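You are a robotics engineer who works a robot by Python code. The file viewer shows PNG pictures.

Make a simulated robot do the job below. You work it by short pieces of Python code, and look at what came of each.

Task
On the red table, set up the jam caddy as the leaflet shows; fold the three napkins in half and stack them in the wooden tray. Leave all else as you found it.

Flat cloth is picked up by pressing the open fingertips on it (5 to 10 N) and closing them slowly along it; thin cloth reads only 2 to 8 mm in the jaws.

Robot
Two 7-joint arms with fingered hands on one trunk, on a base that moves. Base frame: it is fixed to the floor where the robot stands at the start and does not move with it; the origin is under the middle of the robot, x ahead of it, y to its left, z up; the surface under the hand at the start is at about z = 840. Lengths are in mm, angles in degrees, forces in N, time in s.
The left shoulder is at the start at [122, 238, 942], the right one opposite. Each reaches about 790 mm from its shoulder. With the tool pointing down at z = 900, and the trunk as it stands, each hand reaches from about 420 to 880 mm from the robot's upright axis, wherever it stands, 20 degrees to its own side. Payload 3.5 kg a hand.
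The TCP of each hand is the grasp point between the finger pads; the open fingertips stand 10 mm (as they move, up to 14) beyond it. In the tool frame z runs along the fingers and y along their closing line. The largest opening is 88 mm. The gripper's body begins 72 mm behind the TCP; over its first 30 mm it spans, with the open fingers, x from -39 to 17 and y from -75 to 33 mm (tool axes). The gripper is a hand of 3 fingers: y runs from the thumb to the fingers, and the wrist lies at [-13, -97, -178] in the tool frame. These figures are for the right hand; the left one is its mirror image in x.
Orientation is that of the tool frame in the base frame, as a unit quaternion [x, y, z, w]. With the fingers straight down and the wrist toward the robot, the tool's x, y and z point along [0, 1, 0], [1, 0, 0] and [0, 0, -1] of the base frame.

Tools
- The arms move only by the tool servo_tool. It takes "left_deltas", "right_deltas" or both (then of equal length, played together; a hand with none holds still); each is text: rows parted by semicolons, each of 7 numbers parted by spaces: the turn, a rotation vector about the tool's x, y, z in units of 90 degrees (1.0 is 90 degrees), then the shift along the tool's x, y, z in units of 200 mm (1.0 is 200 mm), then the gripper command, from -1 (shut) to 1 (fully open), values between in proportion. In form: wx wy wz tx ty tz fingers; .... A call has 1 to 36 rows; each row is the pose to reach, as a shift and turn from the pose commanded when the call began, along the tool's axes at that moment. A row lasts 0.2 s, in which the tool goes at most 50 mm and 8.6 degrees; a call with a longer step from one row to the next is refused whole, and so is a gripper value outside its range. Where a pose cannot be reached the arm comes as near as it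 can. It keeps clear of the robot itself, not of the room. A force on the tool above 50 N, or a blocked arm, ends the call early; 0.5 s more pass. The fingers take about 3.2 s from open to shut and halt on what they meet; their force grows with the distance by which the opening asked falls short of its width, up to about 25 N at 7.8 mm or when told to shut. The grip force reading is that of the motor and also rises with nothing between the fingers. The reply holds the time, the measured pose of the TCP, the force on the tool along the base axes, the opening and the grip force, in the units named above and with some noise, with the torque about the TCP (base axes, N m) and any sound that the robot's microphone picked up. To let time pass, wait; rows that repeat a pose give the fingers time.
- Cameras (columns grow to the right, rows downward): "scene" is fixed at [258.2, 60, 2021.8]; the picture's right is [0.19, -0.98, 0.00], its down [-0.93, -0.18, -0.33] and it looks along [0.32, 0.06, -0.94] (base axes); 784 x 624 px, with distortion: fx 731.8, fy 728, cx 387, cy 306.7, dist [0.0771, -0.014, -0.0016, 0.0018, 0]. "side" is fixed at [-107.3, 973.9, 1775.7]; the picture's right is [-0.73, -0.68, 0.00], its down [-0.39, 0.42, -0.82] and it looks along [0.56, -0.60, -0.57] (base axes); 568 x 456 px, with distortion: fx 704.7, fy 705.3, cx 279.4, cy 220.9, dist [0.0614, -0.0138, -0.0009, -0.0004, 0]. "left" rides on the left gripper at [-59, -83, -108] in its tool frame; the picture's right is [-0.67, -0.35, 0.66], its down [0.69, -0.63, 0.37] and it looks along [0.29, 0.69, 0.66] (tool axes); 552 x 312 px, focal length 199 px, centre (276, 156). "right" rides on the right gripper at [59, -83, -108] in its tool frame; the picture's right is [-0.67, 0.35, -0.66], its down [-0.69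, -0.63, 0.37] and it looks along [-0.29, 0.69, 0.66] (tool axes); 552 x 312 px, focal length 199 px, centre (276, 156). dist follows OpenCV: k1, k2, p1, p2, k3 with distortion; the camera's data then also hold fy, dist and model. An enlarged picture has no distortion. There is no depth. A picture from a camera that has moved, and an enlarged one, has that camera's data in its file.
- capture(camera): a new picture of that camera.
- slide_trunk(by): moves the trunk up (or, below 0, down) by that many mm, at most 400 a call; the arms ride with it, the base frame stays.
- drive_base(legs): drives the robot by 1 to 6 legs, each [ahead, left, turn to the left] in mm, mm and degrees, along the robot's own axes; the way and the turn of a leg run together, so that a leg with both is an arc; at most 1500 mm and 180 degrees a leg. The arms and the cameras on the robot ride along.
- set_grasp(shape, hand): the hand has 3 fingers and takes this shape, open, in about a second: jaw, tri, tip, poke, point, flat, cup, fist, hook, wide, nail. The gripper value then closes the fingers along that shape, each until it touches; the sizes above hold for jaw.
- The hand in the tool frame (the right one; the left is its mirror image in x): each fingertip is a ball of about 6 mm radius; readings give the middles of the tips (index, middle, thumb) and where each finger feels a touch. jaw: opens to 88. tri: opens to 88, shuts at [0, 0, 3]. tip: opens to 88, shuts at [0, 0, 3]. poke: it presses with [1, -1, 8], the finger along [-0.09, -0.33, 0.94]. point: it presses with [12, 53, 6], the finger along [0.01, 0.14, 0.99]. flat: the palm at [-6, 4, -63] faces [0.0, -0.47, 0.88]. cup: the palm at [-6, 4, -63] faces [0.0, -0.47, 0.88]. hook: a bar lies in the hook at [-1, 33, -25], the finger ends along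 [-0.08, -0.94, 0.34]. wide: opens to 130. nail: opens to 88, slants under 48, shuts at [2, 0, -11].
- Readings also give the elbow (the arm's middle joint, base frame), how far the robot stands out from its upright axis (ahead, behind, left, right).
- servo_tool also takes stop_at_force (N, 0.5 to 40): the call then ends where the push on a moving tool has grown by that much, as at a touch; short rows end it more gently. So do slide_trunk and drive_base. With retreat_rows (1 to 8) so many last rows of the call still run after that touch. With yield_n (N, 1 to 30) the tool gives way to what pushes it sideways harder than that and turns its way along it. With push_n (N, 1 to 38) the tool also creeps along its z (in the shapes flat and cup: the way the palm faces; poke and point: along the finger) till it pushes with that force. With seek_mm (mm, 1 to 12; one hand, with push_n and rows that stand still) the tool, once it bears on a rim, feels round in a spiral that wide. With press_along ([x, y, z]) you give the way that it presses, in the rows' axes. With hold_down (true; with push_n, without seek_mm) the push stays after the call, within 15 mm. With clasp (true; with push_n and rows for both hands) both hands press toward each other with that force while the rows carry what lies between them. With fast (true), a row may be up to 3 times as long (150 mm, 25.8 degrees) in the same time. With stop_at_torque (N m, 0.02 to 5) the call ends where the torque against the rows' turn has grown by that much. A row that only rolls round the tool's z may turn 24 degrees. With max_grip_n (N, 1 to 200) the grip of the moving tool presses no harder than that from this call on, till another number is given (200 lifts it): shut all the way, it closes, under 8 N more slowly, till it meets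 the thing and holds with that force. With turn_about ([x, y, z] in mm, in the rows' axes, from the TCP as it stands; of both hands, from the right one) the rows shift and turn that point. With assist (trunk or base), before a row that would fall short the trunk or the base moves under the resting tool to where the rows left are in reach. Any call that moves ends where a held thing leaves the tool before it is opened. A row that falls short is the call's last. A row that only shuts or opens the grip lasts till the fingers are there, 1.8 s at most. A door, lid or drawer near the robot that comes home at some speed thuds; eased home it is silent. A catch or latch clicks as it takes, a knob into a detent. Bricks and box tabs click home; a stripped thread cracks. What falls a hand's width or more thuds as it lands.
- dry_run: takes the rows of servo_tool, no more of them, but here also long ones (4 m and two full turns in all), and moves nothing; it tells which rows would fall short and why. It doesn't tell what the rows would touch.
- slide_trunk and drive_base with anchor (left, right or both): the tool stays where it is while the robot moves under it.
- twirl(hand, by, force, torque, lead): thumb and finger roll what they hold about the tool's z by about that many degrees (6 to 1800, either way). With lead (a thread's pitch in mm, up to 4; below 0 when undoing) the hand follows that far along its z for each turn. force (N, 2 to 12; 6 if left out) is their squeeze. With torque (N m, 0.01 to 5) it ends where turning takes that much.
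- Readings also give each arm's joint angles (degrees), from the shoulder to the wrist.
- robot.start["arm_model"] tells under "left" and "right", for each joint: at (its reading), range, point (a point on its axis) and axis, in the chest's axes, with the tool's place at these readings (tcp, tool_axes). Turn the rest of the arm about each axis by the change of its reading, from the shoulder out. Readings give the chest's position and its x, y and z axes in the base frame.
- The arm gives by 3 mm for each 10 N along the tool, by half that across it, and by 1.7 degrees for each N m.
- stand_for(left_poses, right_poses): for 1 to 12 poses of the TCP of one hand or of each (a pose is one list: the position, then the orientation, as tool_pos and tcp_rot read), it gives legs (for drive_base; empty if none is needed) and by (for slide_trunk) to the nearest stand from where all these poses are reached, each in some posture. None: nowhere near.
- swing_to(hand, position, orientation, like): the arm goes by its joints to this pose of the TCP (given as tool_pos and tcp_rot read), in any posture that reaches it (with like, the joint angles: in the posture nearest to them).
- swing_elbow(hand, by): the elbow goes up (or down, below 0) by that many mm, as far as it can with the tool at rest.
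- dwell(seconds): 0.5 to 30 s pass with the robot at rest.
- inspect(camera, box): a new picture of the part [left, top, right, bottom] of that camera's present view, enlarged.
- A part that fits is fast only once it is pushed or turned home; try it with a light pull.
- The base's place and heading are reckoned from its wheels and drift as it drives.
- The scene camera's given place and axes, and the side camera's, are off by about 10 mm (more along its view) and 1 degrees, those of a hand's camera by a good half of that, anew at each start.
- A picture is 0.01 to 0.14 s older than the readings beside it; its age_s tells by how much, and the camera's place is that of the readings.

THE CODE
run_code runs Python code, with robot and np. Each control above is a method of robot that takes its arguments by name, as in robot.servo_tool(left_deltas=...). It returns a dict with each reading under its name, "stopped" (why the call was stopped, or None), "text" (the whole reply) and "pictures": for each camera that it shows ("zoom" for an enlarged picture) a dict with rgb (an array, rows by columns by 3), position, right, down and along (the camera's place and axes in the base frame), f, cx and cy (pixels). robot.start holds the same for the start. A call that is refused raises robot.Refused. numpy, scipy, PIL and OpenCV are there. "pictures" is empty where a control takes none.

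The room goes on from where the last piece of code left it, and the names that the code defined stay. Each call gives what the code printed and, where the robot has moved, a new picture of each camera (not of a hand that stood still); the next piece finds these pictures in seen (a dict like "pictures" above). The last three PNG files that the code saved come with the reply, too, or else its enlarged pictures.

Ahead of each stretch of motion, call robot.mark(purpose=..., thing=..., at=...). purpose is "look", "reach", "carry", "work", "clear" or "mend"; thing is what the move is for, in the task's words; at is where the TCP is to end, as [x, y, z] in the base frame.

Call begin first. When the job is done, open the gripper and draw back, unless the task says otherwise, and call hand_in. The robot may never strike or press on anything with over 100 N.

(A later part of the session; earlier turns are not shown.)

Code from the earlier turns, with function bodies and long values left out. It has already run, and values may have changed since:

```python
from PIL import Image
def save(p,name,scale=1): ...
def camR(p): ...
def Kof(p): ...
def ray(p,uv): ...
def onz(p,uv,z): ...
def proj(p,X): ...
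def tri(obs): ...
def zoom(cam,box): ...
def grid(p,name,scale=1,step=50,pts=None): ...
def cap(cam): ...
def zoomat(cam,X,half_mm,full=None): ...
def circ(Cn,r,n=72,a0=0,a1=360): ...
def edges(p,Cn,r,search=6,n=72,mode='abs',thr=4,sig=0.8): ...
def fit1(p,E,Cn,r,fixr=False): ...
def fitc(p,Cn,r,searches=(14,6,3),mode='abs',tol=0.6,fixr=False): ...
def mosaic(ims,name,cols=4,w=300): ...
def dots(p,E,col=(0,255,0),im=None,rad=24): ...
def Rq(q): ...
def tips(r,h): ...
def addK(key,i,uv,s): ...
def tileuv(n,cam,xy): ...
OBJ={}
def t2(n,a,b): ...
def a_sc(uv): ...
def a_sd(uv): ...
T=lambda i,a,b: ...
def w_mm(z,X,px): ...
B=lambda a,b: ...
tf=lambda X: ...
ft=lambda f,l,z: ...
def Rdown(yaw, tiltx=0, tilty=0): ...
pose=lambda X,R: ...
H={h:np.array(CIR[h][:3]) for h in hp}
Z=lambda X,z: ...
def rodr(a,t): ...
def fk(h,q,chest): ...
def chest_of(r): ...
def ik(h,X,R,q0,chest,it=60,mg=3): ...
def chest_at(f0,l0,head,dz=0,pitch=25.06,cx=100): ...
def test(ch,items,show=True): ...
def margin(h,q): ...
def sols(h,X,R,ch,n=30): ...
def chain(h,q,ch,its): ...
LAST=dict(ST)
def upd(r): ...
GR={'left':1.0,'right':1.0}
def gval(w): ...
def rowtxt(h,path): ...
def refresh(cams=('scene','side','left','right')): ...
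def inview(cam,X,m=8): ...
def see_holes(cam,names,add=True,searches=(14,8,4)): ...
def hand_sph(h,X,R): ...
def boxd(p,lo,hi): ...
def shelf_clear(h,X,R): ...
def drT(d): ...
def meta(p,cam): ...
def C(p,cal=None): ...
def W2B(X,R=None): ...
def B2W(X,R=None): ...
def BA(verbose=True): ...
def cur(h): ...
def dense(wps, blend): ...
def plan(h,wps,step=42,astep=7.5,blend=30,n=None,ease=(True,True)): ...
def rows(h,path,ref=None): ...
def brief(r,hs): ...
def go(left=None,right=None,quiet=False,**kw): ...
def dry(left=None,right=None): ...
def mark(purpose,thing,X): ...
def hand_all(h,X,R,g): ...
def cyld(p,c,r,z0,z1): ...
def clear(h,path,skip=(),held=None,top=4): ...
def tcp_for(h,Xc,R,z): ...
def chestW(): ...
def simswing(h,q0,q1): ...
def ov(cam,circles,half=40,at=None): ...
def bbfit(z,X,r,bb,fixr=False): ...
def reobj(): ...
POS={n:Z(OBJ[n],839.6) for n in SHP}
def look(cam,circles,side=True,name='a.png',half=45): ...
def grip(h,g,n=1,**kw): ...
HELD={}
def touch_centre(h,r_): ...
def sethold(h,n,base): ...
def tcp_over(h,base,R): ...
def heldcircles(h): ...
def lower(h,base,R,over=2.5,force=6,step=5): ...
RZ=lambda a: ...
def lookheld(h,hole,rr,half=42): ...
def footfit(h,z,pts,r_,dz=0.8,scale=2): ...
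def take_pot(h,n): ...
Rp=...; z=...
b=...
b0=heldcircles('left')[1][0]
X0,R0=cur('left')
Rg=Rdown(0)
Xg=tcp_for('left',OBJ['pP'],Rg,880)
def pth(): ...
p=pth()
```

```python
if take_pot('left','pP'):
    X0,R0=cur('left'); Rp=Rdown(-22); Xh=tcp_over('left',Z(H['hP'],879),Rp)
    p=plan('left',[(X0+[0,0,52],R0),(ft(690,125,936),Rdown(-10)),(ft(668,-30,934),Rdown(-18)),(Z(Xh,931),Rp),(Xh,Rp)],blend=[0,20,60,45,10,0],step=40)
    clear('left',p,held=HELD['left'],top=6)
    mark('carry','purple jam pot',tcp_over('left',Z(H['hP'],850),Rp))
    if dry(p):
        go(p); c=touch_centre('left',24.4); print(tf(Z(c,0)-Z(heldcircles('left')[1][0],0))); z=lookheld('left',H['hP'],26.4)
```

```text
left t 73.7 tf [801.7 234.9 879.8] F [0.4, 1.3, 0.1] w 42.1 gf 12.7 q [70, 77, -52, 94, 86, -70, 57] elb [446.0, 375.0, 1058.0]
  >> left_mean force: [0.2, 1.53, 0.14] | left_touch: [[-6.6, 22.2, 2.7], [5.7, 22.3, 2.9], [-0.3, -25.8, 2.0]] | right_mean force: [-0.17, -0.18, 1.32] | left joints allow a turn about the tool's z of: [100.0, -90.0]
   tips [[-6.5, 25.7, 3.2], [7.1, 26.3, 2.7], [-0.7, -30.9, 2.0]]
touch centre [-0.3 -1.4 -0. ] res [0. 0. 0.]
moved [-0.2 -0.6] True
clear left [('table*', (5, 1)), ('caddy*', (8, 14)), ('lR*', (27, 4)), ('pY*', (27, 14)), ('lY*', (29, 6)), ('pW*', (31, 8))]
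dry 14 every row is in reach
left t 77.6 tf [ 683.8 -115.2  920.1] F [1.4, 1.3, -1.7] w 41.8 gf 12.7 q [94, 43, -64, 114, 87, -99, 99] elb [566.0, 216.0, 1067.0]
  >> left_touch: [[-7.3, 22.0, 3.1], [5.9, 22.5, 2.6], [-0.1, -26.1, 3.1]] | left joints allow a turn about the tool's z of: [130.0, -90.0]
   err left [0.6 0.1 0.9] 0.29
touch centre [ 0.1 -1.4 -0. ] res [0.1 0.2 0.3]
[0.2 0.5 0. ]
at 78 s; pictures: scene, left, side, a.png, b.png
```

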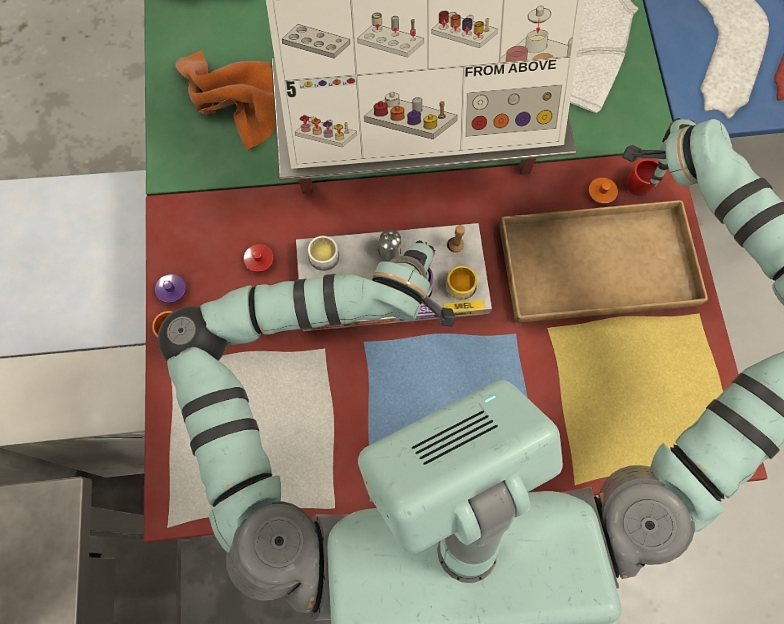

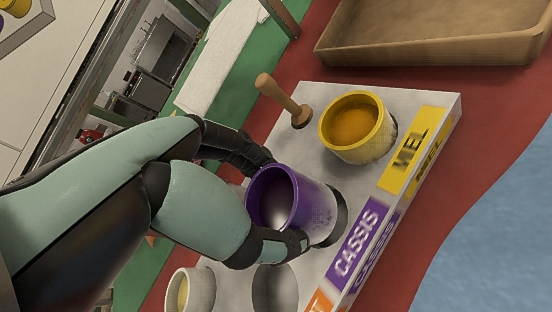

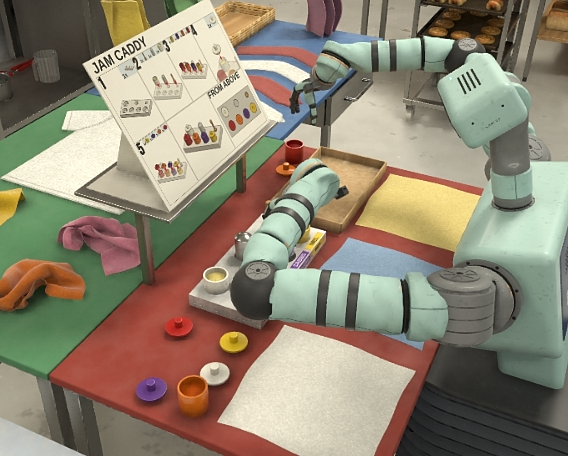

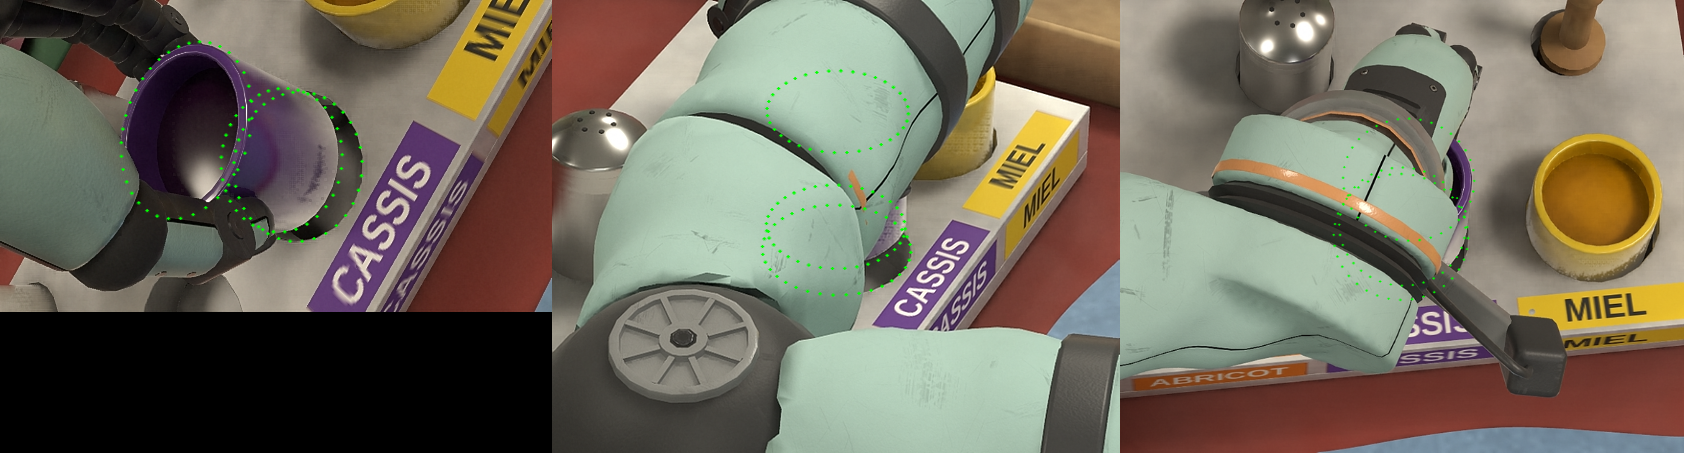

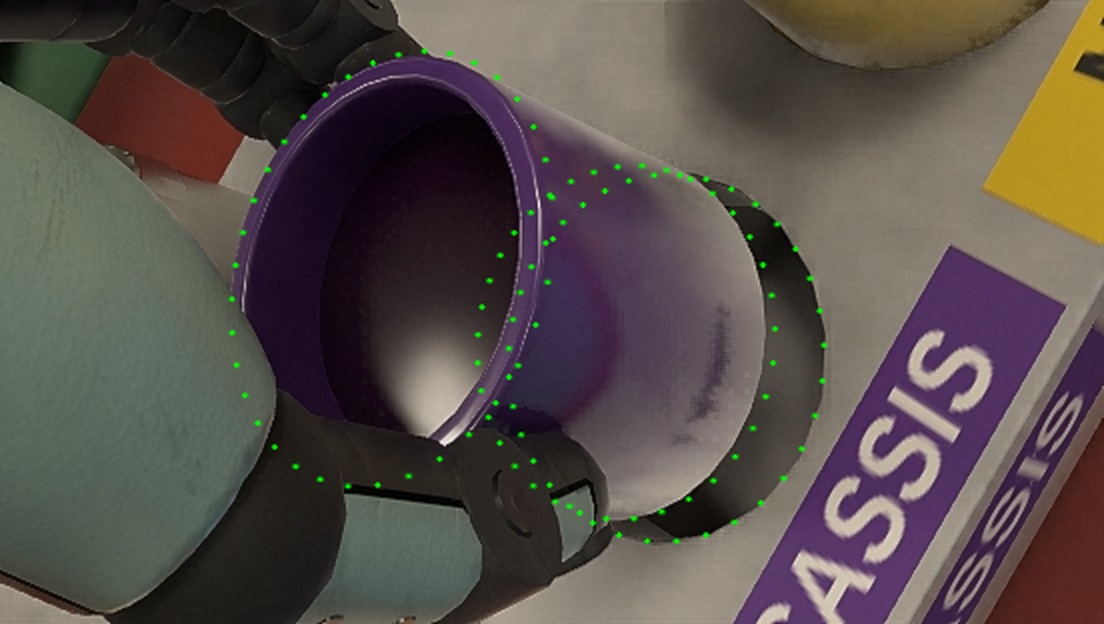

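```python
r=lower('left',Z(H['hP'],850),Rp,over=2.0)
def seated(h,base,tol=1.5):
    X,R=cur(h); return abs((X+R@HELD[h][1])[2]-base)<tol
if seated('left',849.7):
    POS['pP']=Z(H['hP'],850); HELD.pop('left',None)
    X0,R0=cur('left')
    Rg=Rdown(0); Xg=tcp_for('left',OBJ['pO'],Rg,880)
    def pth(): return plan('left',[(X0+[0,0,46],R0),(ft(665,-20,944),Rdown(-16)),(Z(Xg,938),Rg),(Xg,Rg)],blend=[0,18,50,25,0],step=42,astep=8)
    GR['left']=gval(64); p=pth(); clear('left',p,top=6)
    if dry(p):
        mark('clear','purple jam pot',X0+[0,0,46]); grip('left',gval(64))
        mark('reach','orange jam pot',Xg); go(pth())
        look('left',[(OBJ['pO'],24.6)])
```

```text
left t 79.9 tf [ 683.6 -114.7  889.8] F [1.3, 1.6, 2.0] w 41.8 gf 13.1 q [91, 42, -66, 114, 82, -97, 98] elb [565.0, 218.0, 1047.0]
STOPPED stopped in row 7 (left hand): the force on the tool changed by as much as was asked; the commanded pose now lies on the row's line, as far along as the tool got
  >> left_touch: [[-7.0, 21.6, 3.1], [6.3, 23.1, 2.5], [0.0, -26.1, 3.3]] | left joints allow a turn about the tool's z of: [140.0, -90.0] | stopped in row 7 (left hand): the force on the tool changed by as much as was asked; the commanded pose now lies on the row's line, as far along as the tool got
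   err left [0.3 0.5 1.6] 0.29
base now [ 0.3  0.4 -0.4]
clear left [('pP', (4, 1)), ('pO', (4, 15)), ('caddy', (13, 1)), ('lP', (21, 15)), ('S', (22, 3)), ('table', (28, 15))]
dry 15 every row is in reach
left t 81.0 tf [ 683.8 -114.6  889.8] F [1.5, 1.9, 2.3] w 64.1 gf 0.1 q [91, 42, -66, 114, 82, -97, 98] elb [565.0, 218.0, 1047.0]
  >> left_mean force: [1.53, 1.8, 2.21] | right_mean force: [-0.44, -0.09, 0.86] | left joints allow a turn about the tool's z of: [140.0, -90.0]
   tips [[-8.4, 37.4, 3.2], [6.8, 37.6, 2.5], [0.4, -39.1, 2.8]]
left t 85.1 tf [655.1 297.9 880.8] F [0.7, 0.9, 1.7] w 64.1 gf 0.1 q [58, 112, -57, 122, 85, -44, 56] elb [306.0, 410.0, 1159.0]
  >> left joints allow a turn about the tool's z of: [10.0, -80.0]
   err left [1.8 0.2 0.8] 0.62
at 85 s; pictures: scene, left, side, a.png
```

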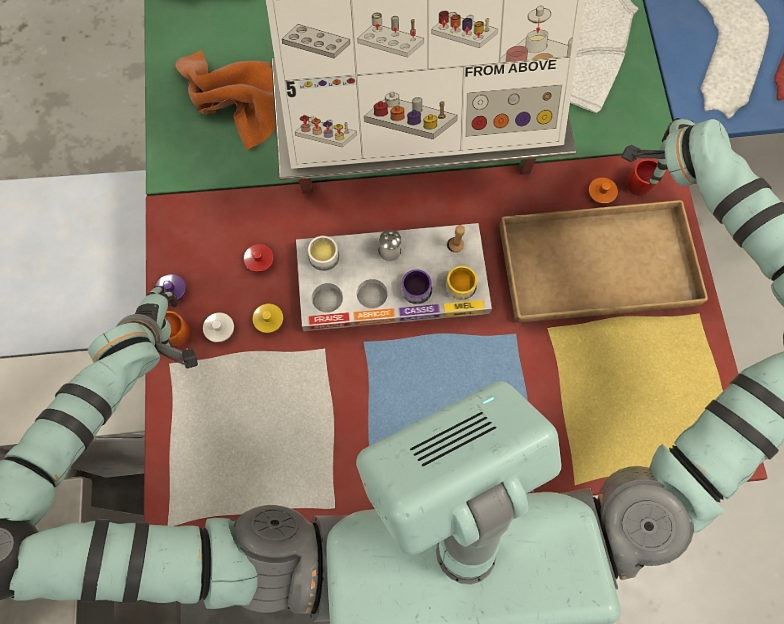

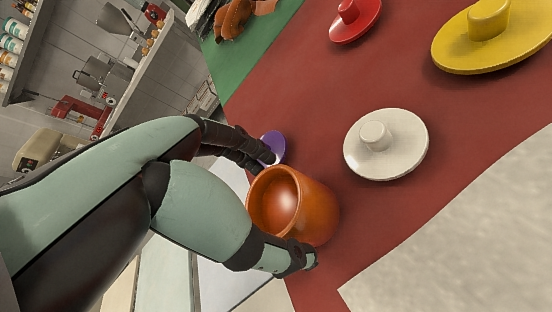

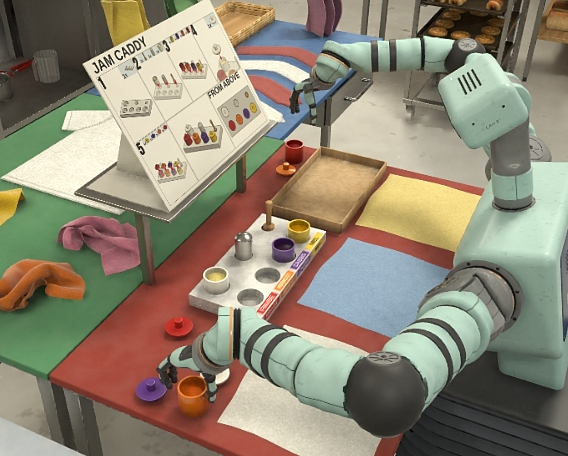

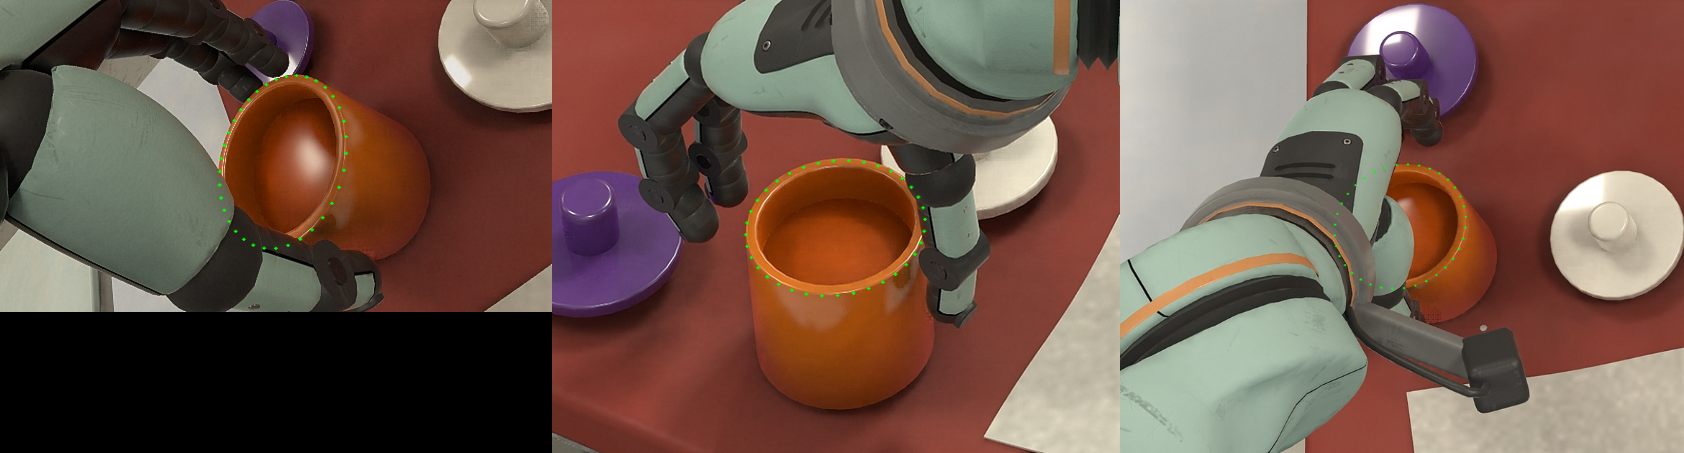

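```python
if take_pot('left','pO'):
    X0,R0=cur('left'); Rp=Rdown(3); Xh=tcp_over('left',Z(H['hO'],879),Rp)
    p=plan('left',[(X0+[0,0,54],R0),(ft(668,50,936),Rdown(2)),(Z(Xh,933),Rp),(Xh,Rp)],blend=[0,20,45,12,0],step=40)
    clear('left',p,held=HELD['left'],top=6)
    mark('carry','orange jam pot',tcp_over('left',Z(H['hO'],850),Rp))
    if dry(p):
        go(p); c=touch_centre('left',24.4); print(tf(Z(c,0)-Z(heldcircles('left')[1][0],0))); z=lookheld('left',H['hO'],26.4)
```

```text
left t 86.8 tf [654.8 298.  880.6] F [0.1, 0.9, 1.7] w 41.8 gf 12.4 q [58, 112, -57, 122, 85, -44, 56] elb [305.0, 410.0, 1159.0]
  >> left_mean force: [0.63, 1.04, 1.72] | left_touch: [[-6.9, 20.5, 3.7], [7.4, 20.8, 2.8], [0.1, -27.3, 2.6]] | right_mean force: [-0.24, -0.19, 0.29] | left joints allow a turn about the tool's z of: [10.0, -80.0]
   tips [[-8.5, 23.8, 3.0], [7.2, 24.9, 3.8], [0.0, -31.1, 3.1]]
touch centre [ 0.7 -2.7 -0. ] res [0.1 0.1 0.2]
moved [-0.2  0.8] True
clear left [('table*', (5, 1)), ('caddy*', (8, 13)), ('lW*', (24, 1)), ('lY*', (26, 6)), ('pP*', (27, 13)), ('lP*', (30, 1))]
dry 13 every row is in reach
left t 89.9 tf [686.  -40.5 921.5] F [-0.2, 1.0, 1.3] w 40.7 gf 12.7 q [96, 52, -67, 120, 95, -113, 127] elb [552.0, 253.0, 1088.0]
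  >> left_touch: [[-6.6, 19.7, 2.9], [5.4, 20.7, 3.5], [1.2, -28.1, 2.7]] | left joints allow a turn about the tool's z of: [140.0, -80.0]
   err left [ 1.6 -0.9  1.5] 0.46
touch centre [ 1.2 -3.5  0. ] res [0.1 0.1 0.2]
[-0.5  0.9  0. ]
at 90 s; pictures: scene, left, side, a.png, b.png
```

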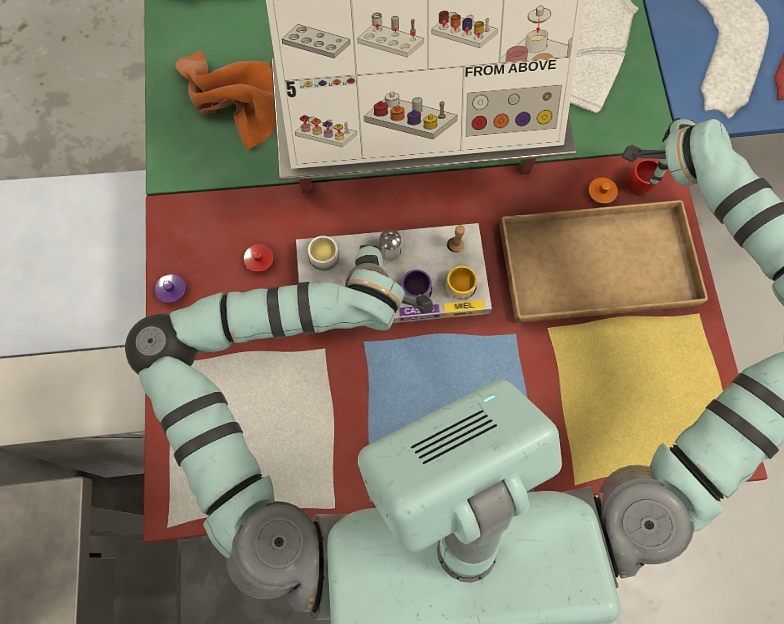

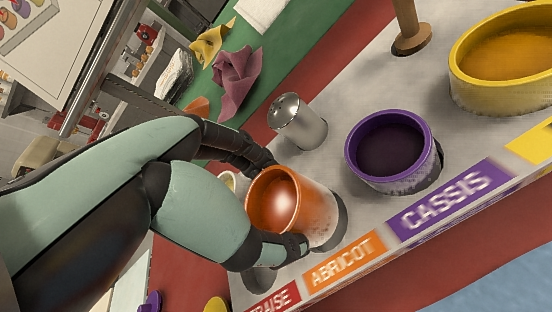

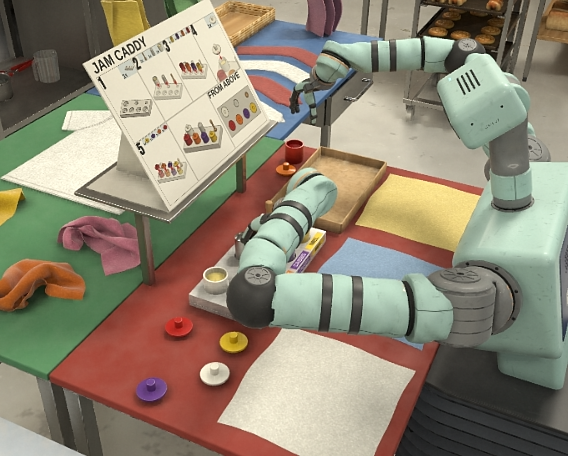

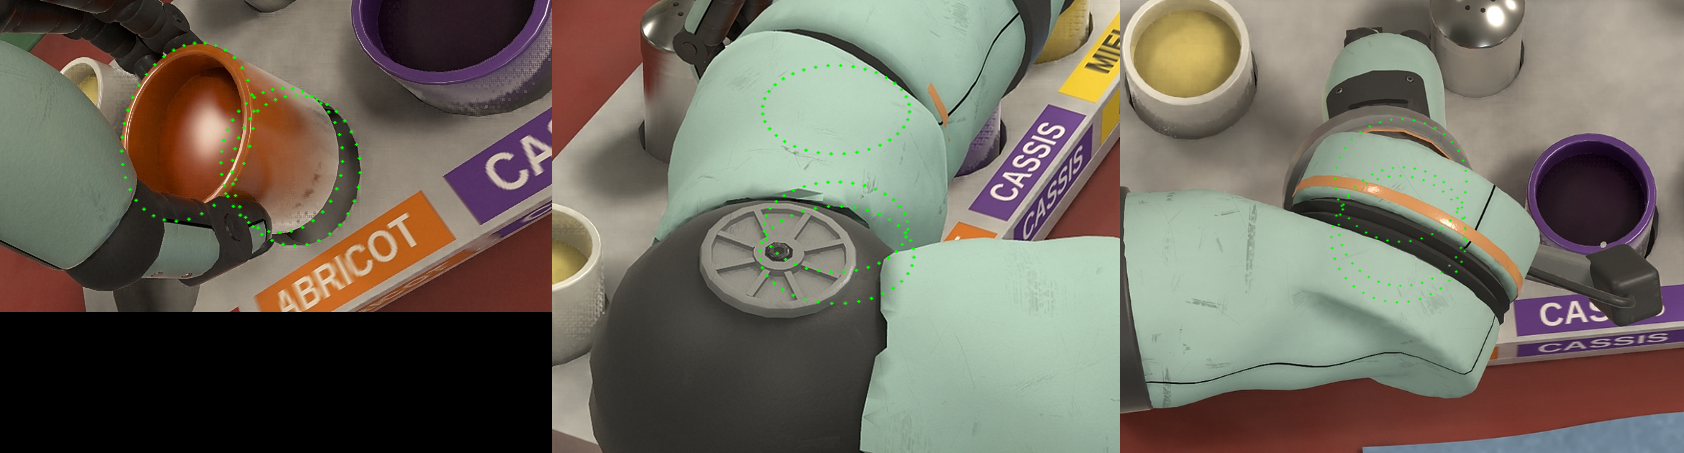

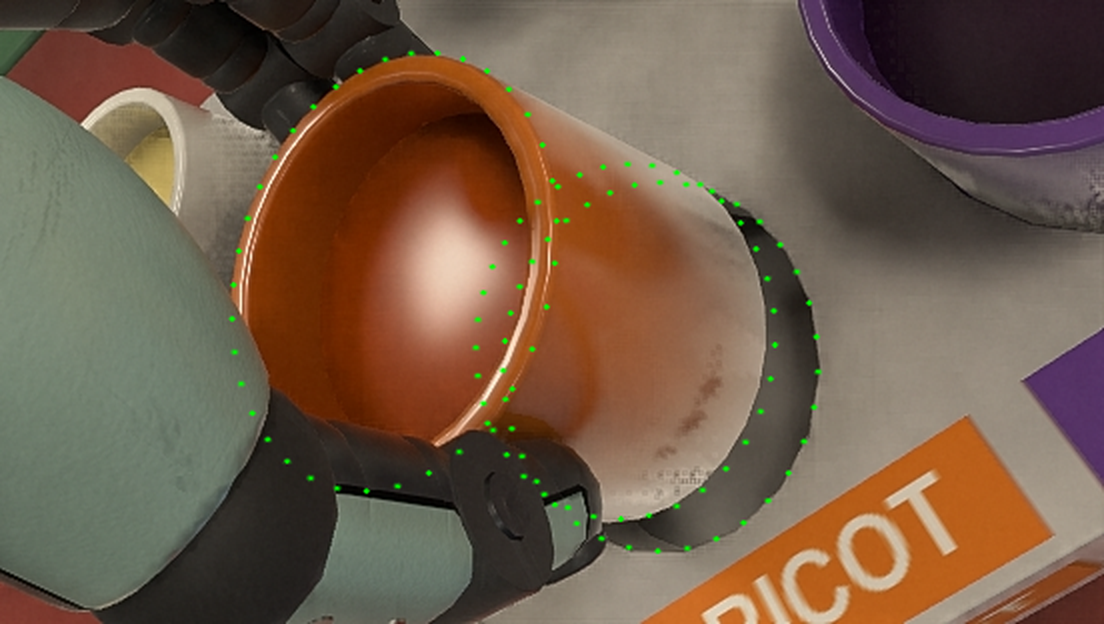

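```python
r=lower('left',Z(H['hO'],850),Rp,over=2.0)
GK=np.array([0.,-0.2,0])
if seated('left',849.7):
    POS['pO']=Z(H['hO'],850); HELD.pop('left',None)
    X0,R0=cur('left')
    Rk=Rdown(-5); Xk=Z(OBJ['kW']-Rk@GK,863.5)
    def pth(): return plan('left',[(X0+[0,0,44],R0),(ft(665,70,940),Rdown(0),gval(54)),(Z(Xk,915),Rk,gval(34)),(Z(Xk,866),Rk)],blend=[0,18,50,25,0],step=42,astep=8)
    GR['left']=gval(64); p=pth(); clear('left',p,top=6)
    if dry(p):
        mark('clear','orange jam pot',X0+[0,0,44]); grip('left',gval(64))
        mark('reach','white lid',Xk); go(pth())
        look('left',[(OBJ['kW'],7),(OBJ['lW'],25.8)])
```

```text
left t 91.7 tf [684.8 -38.8 890.2] F [1.2, 1.5, 4.1] w 41.0 gf 13.0 q [93, 51, -69, 120, 89, -112, 128] elb [552.0, 253.0, 1068.0]
  >> left_touch: [[-7.0, 20.3, 2.8], [7.5, 21.2, 3.5], [0.0, -27.8, 2.7]] | left joints allow a turn about the tool's z of: [150.0, -80.0]
   err left [-0.   0.4  1.2] 0.41
base now [ 0.1  0.6 -0.8]
clear left [('pO', (3, 1)), ('lW', (3, 11)), ('caddy', (13, 1)), ('table', (14, 11)), ('S', (20, 1)), ('pW', (33, 3))]
dry 11 every row is in reach
left t 94.0 tf [685.  -37.4 889.6] F [1.0, 0.4, 0.5] w 65.2 gf 0.1 q [93, 51, -69, 120, 89, -112, 128] elb [551.0, 254.0, 1068.0]
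  >> left_mean force: [0.32, 0.45, 1.16] | right_mean force: [-0.29, 0.86, 1.53] | left joints allow a turn about the tool's z of: [150.0, -80.0]
   tips [[-8.3, 38.2, 2.9], [6.9, 36.4, 3.9], [-0.5, -39.3, 2.9]]
left t 97.2 tf [653.1 224.  865.3] F [-0.6, 2.3, 1.8] w 33.8 gf 0.0 q [58, 103, -54, 129, 78, -56, 70] elb [340.0, 413.0, 1126.0]
  >> left joints allow a turn about the tool's z of: [120.0, -70.0]
   err left [-0.8 -0.7 -0.7] 0.26
at 97 s; pictures: scene, left, side, a.png
```

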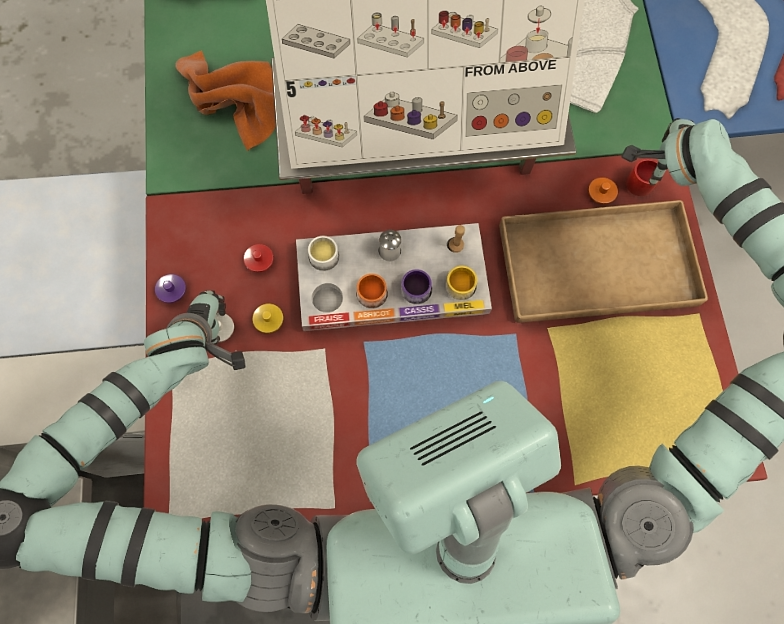

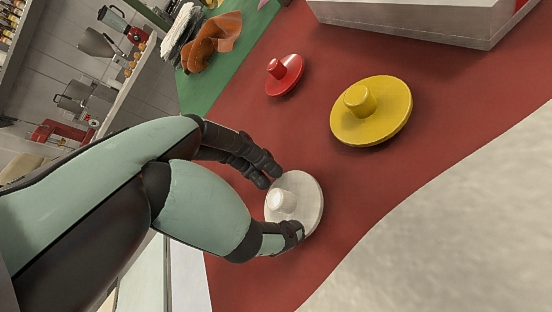

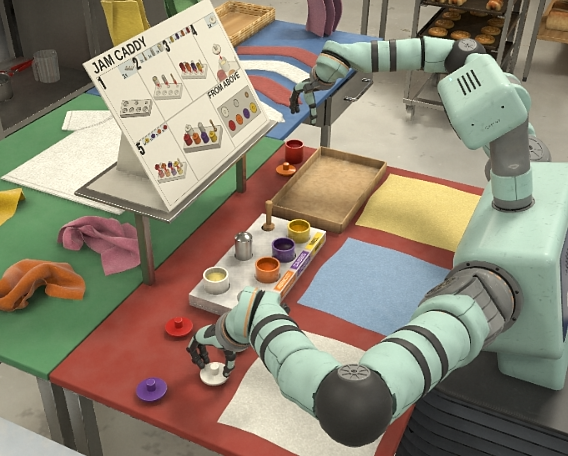

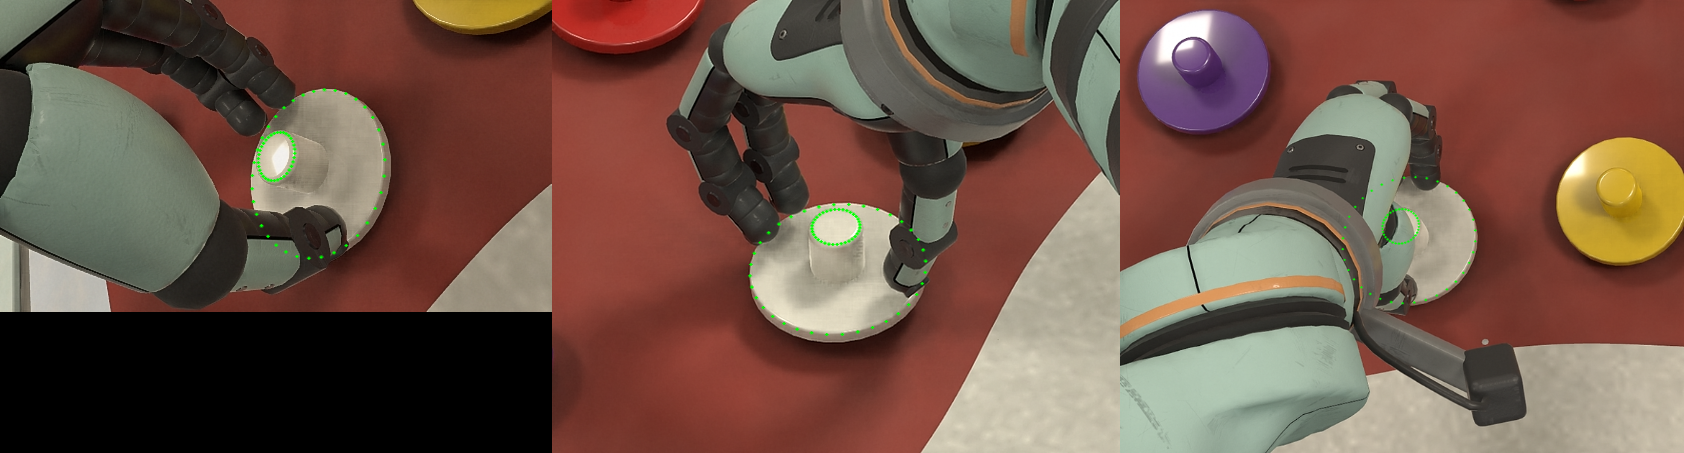

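```python
refresh(['right']); a=ov('right',[(OBJ['pR'],24.4)])[0]; Image.fromarray(a).save('b.png')
Rg=Rdown(-30); Xg=tcp_for('right',OBJ['pR'],Rg,880)
mark('reach','red jam pot',Xg)
r=upd(robot.set_grasp(shape='tri',hand='right')); GR['right']=1.0
p=plan('right',[(Z(Xg,940),Rg,gval(64)),(Xg,Rg)],blend=25,step=26)
clear('right',p,top=5)
if dry(right=p):
    go(right=p); print(LAST['right_fingertips']); look('right',[(OBJ['pR'],24.4)])
```

```text
clear right [('pR', (4, 8)), ('trayF', (15, 8)), ('table', (28, 8)), ('lO', (32, 8)), ('trayR', (57, 8))]
dry 8 every row is in reach
right t 99.9 tf [ 855.2 -543.2  879.9] F [1.2, 0.1, 2.2] w 63.7 gf 0.1 q [105, 73, -105, 72, -118, 58, -133] elb [488.0, -554.0, 1136.0]
  >> right joints allow a turn about the tool's z of: [60.0, -20.0]
   err right [-0.4  0.1 -0.1] 0.26
[[7.7, 37.4, 3.1], [-6.6, 37.7, 3.0], [0.1, -38.6, 1.6]]
at 100 s; pictures: scene, right, side, b.png, a.png
```

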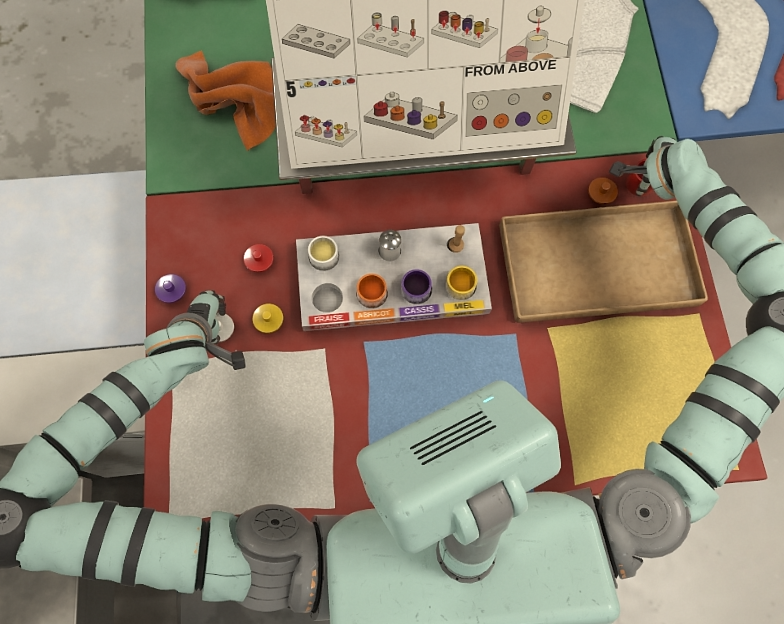

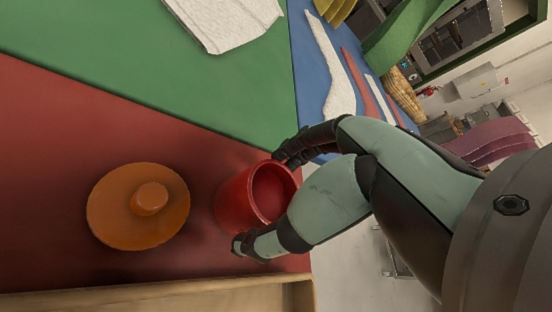

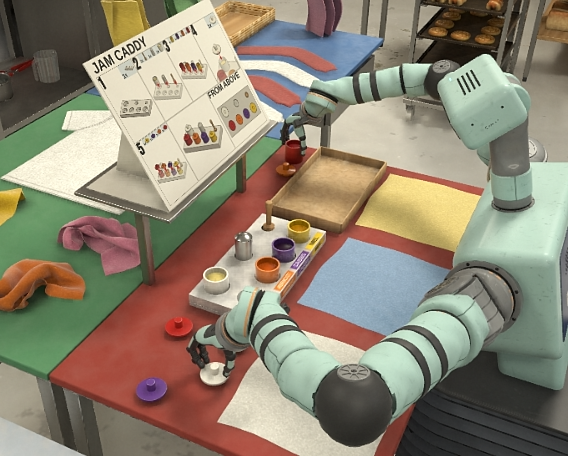

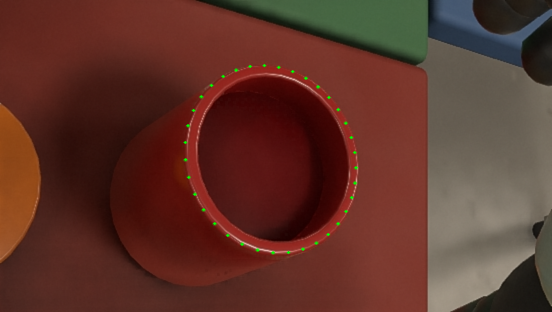

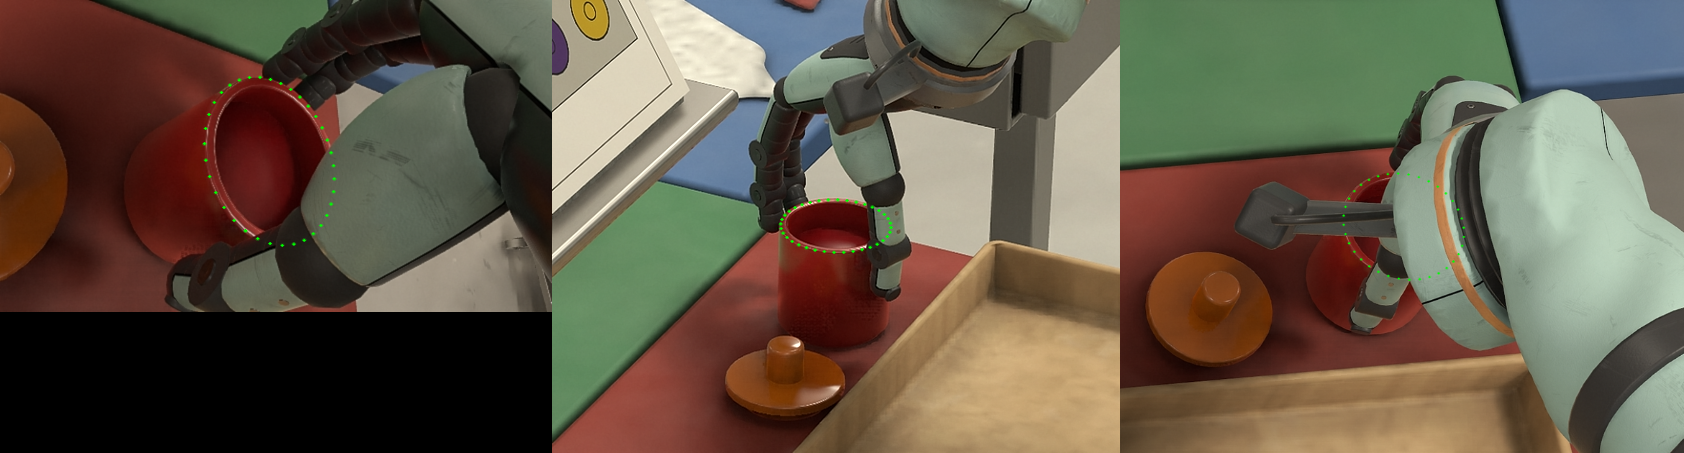

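```python
if take_pot('right','pR'):
    X0,R0=cur('right'); Rp=Rdown(32); Xh=tcp_over('right',Z(H['hR'],880),Rp)
    p=plan('right',[(X0+[0,0,68],R0),(ft(680,-360,960),Rdown(-12)),(ft(655,-100,960),Rdown(18)),(Z(Xh,958),Rp),(Xh,Rp)],blend=[0,25,90,70,14,0],step=42)
    clear('right',p,held=HELD['right'],top=6)
    mark('carry','red jam pot',tcp_over('right',Z(H['hR'],850),Rp))
    if dry(right=p):
        go(right=p); c=touch_centre('right',24.4); print(tf(Z(c,0)-Z(heldcircles('right')[1][0],0))); z=lookheld('right',H['hR'],26.4)
```

```text
right t 101.5 tf [ 855.4 -543.1  880. ] F [1.0, 1.8, 3.3] w 42.5 gf 12.5 q [105, 73, -105, 71, -118, 58, -133] elb [488.0, -554.0, 1136.0]
  >> left_mean force: [-0.15, 2.05, 1.77] | right_mean force: [1.08, 0.57, 2.55] | right_touch: [[5.9, 23.8, 3.9], [-6.0, 23.9, 3.1], [1.3, -25.0, 1.1]] | right joints allow a turn about the tool's z of: [60.0, -20.0]
   tips [[6.3, 26.7, 3.1], [-6.7, 27.1, 2.7], [-0.3, -28.4, 3.6]]
touch centre [-0.  -0.1  0. ] res [0.2 0.3 0.5]
moved [ 0.9 -0.2] True
clear right [('table*', (5, 1)), ('caddy*', (9, 21)), ('pO*', (18, 18)), ('pY*', (19, 12)), ('pP*', (19, 16)), ('lO*', (21, 1))]
dry 21 every row is in reach
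right t 106.9 tf [683.6  37.4 918.5] F [1.0, 0.5, 0.4] w 41.8 gf 12.6 q [123, 24, -93, 90, -124, 66, -126] elb [562.0, -301.0, 1174.0]
  >> right_touch: [[5.6, 22.9, 4.6], [-6.0, 23.9, 3.8], [0.6, -24.7, 3.1]] | right joints allow a turn about the tool's z of: [40.0, -30.0]
   err right [ 1.7  0.7 -1.9] 0.38
touch centre [-2.  -0.3  0. ] res [0.  0.1 0.1]
[ 0.8 -1.5  0. ]
at 107 s; pictures: scene, right, side, a.png, b.png
```

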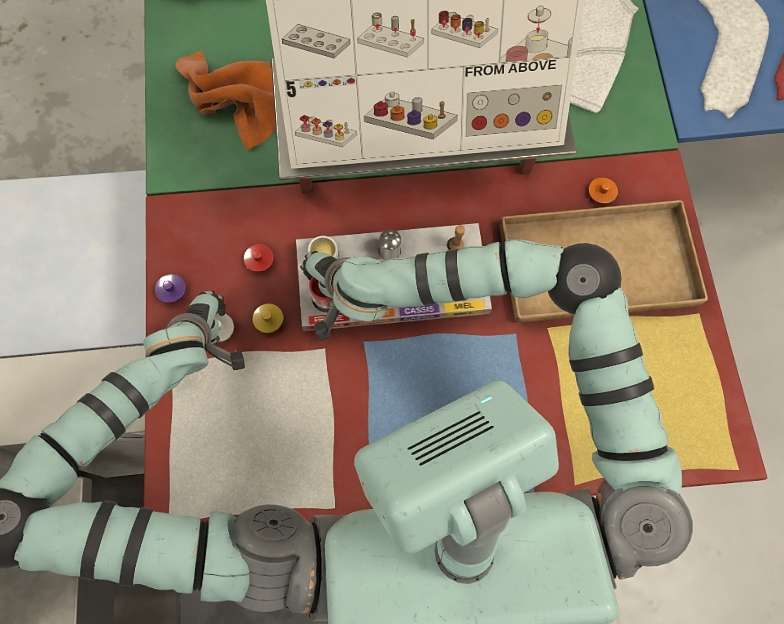

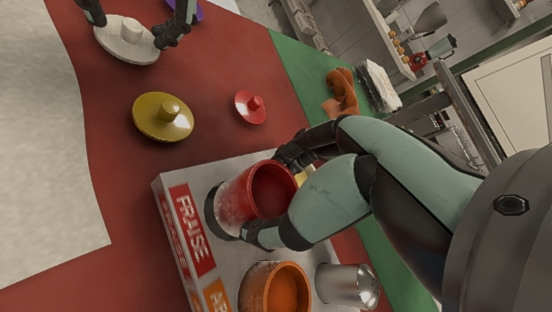

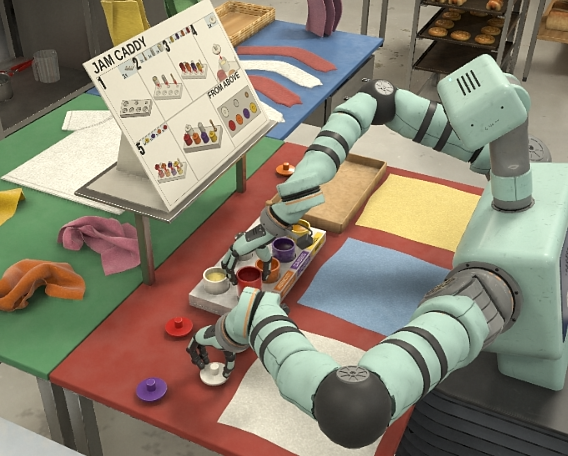

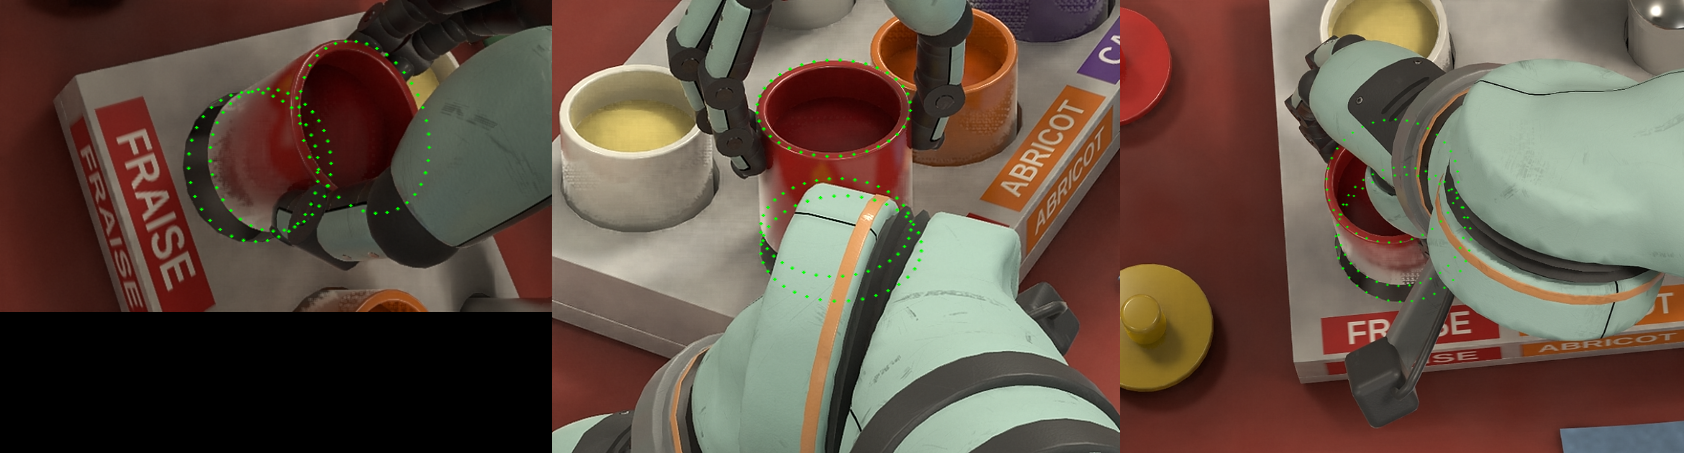

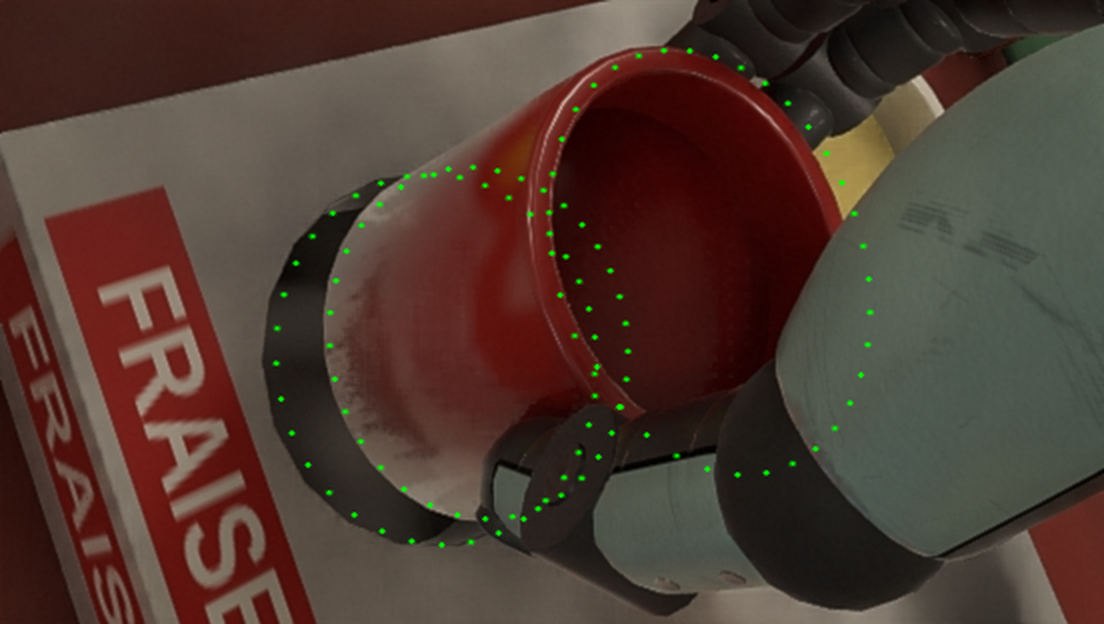

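```python
r=lower('right',Z(H['hR'],850),Rp,over=2.0); print(seated('right',849.7))
look('right',[heldcircles('right')[0],(H['hR'],26.4)])
```

```text
right t 108.6 tf [681.6  37.3 890. ] F [1.3, 1.3, 3.1] w 41.8 gf 13.0 q [121, 23, -94, 91, -128, 64, -122] elb [566.0, -299.0, 1158.0]
  >> right_touch: [[5.8, 23.2, 4.0], [-6.5, 23.1, 3.8], [0.2, -24.7, 1.9]] | right joints allow a turn about the tool's z of: [40.0, -30.0]
   err right [-0.2  0.   1.6] 0.32
base now [-0.1  0.2 -0.4]
True
at 109 s; pictures: scene, right, side, a.png
```

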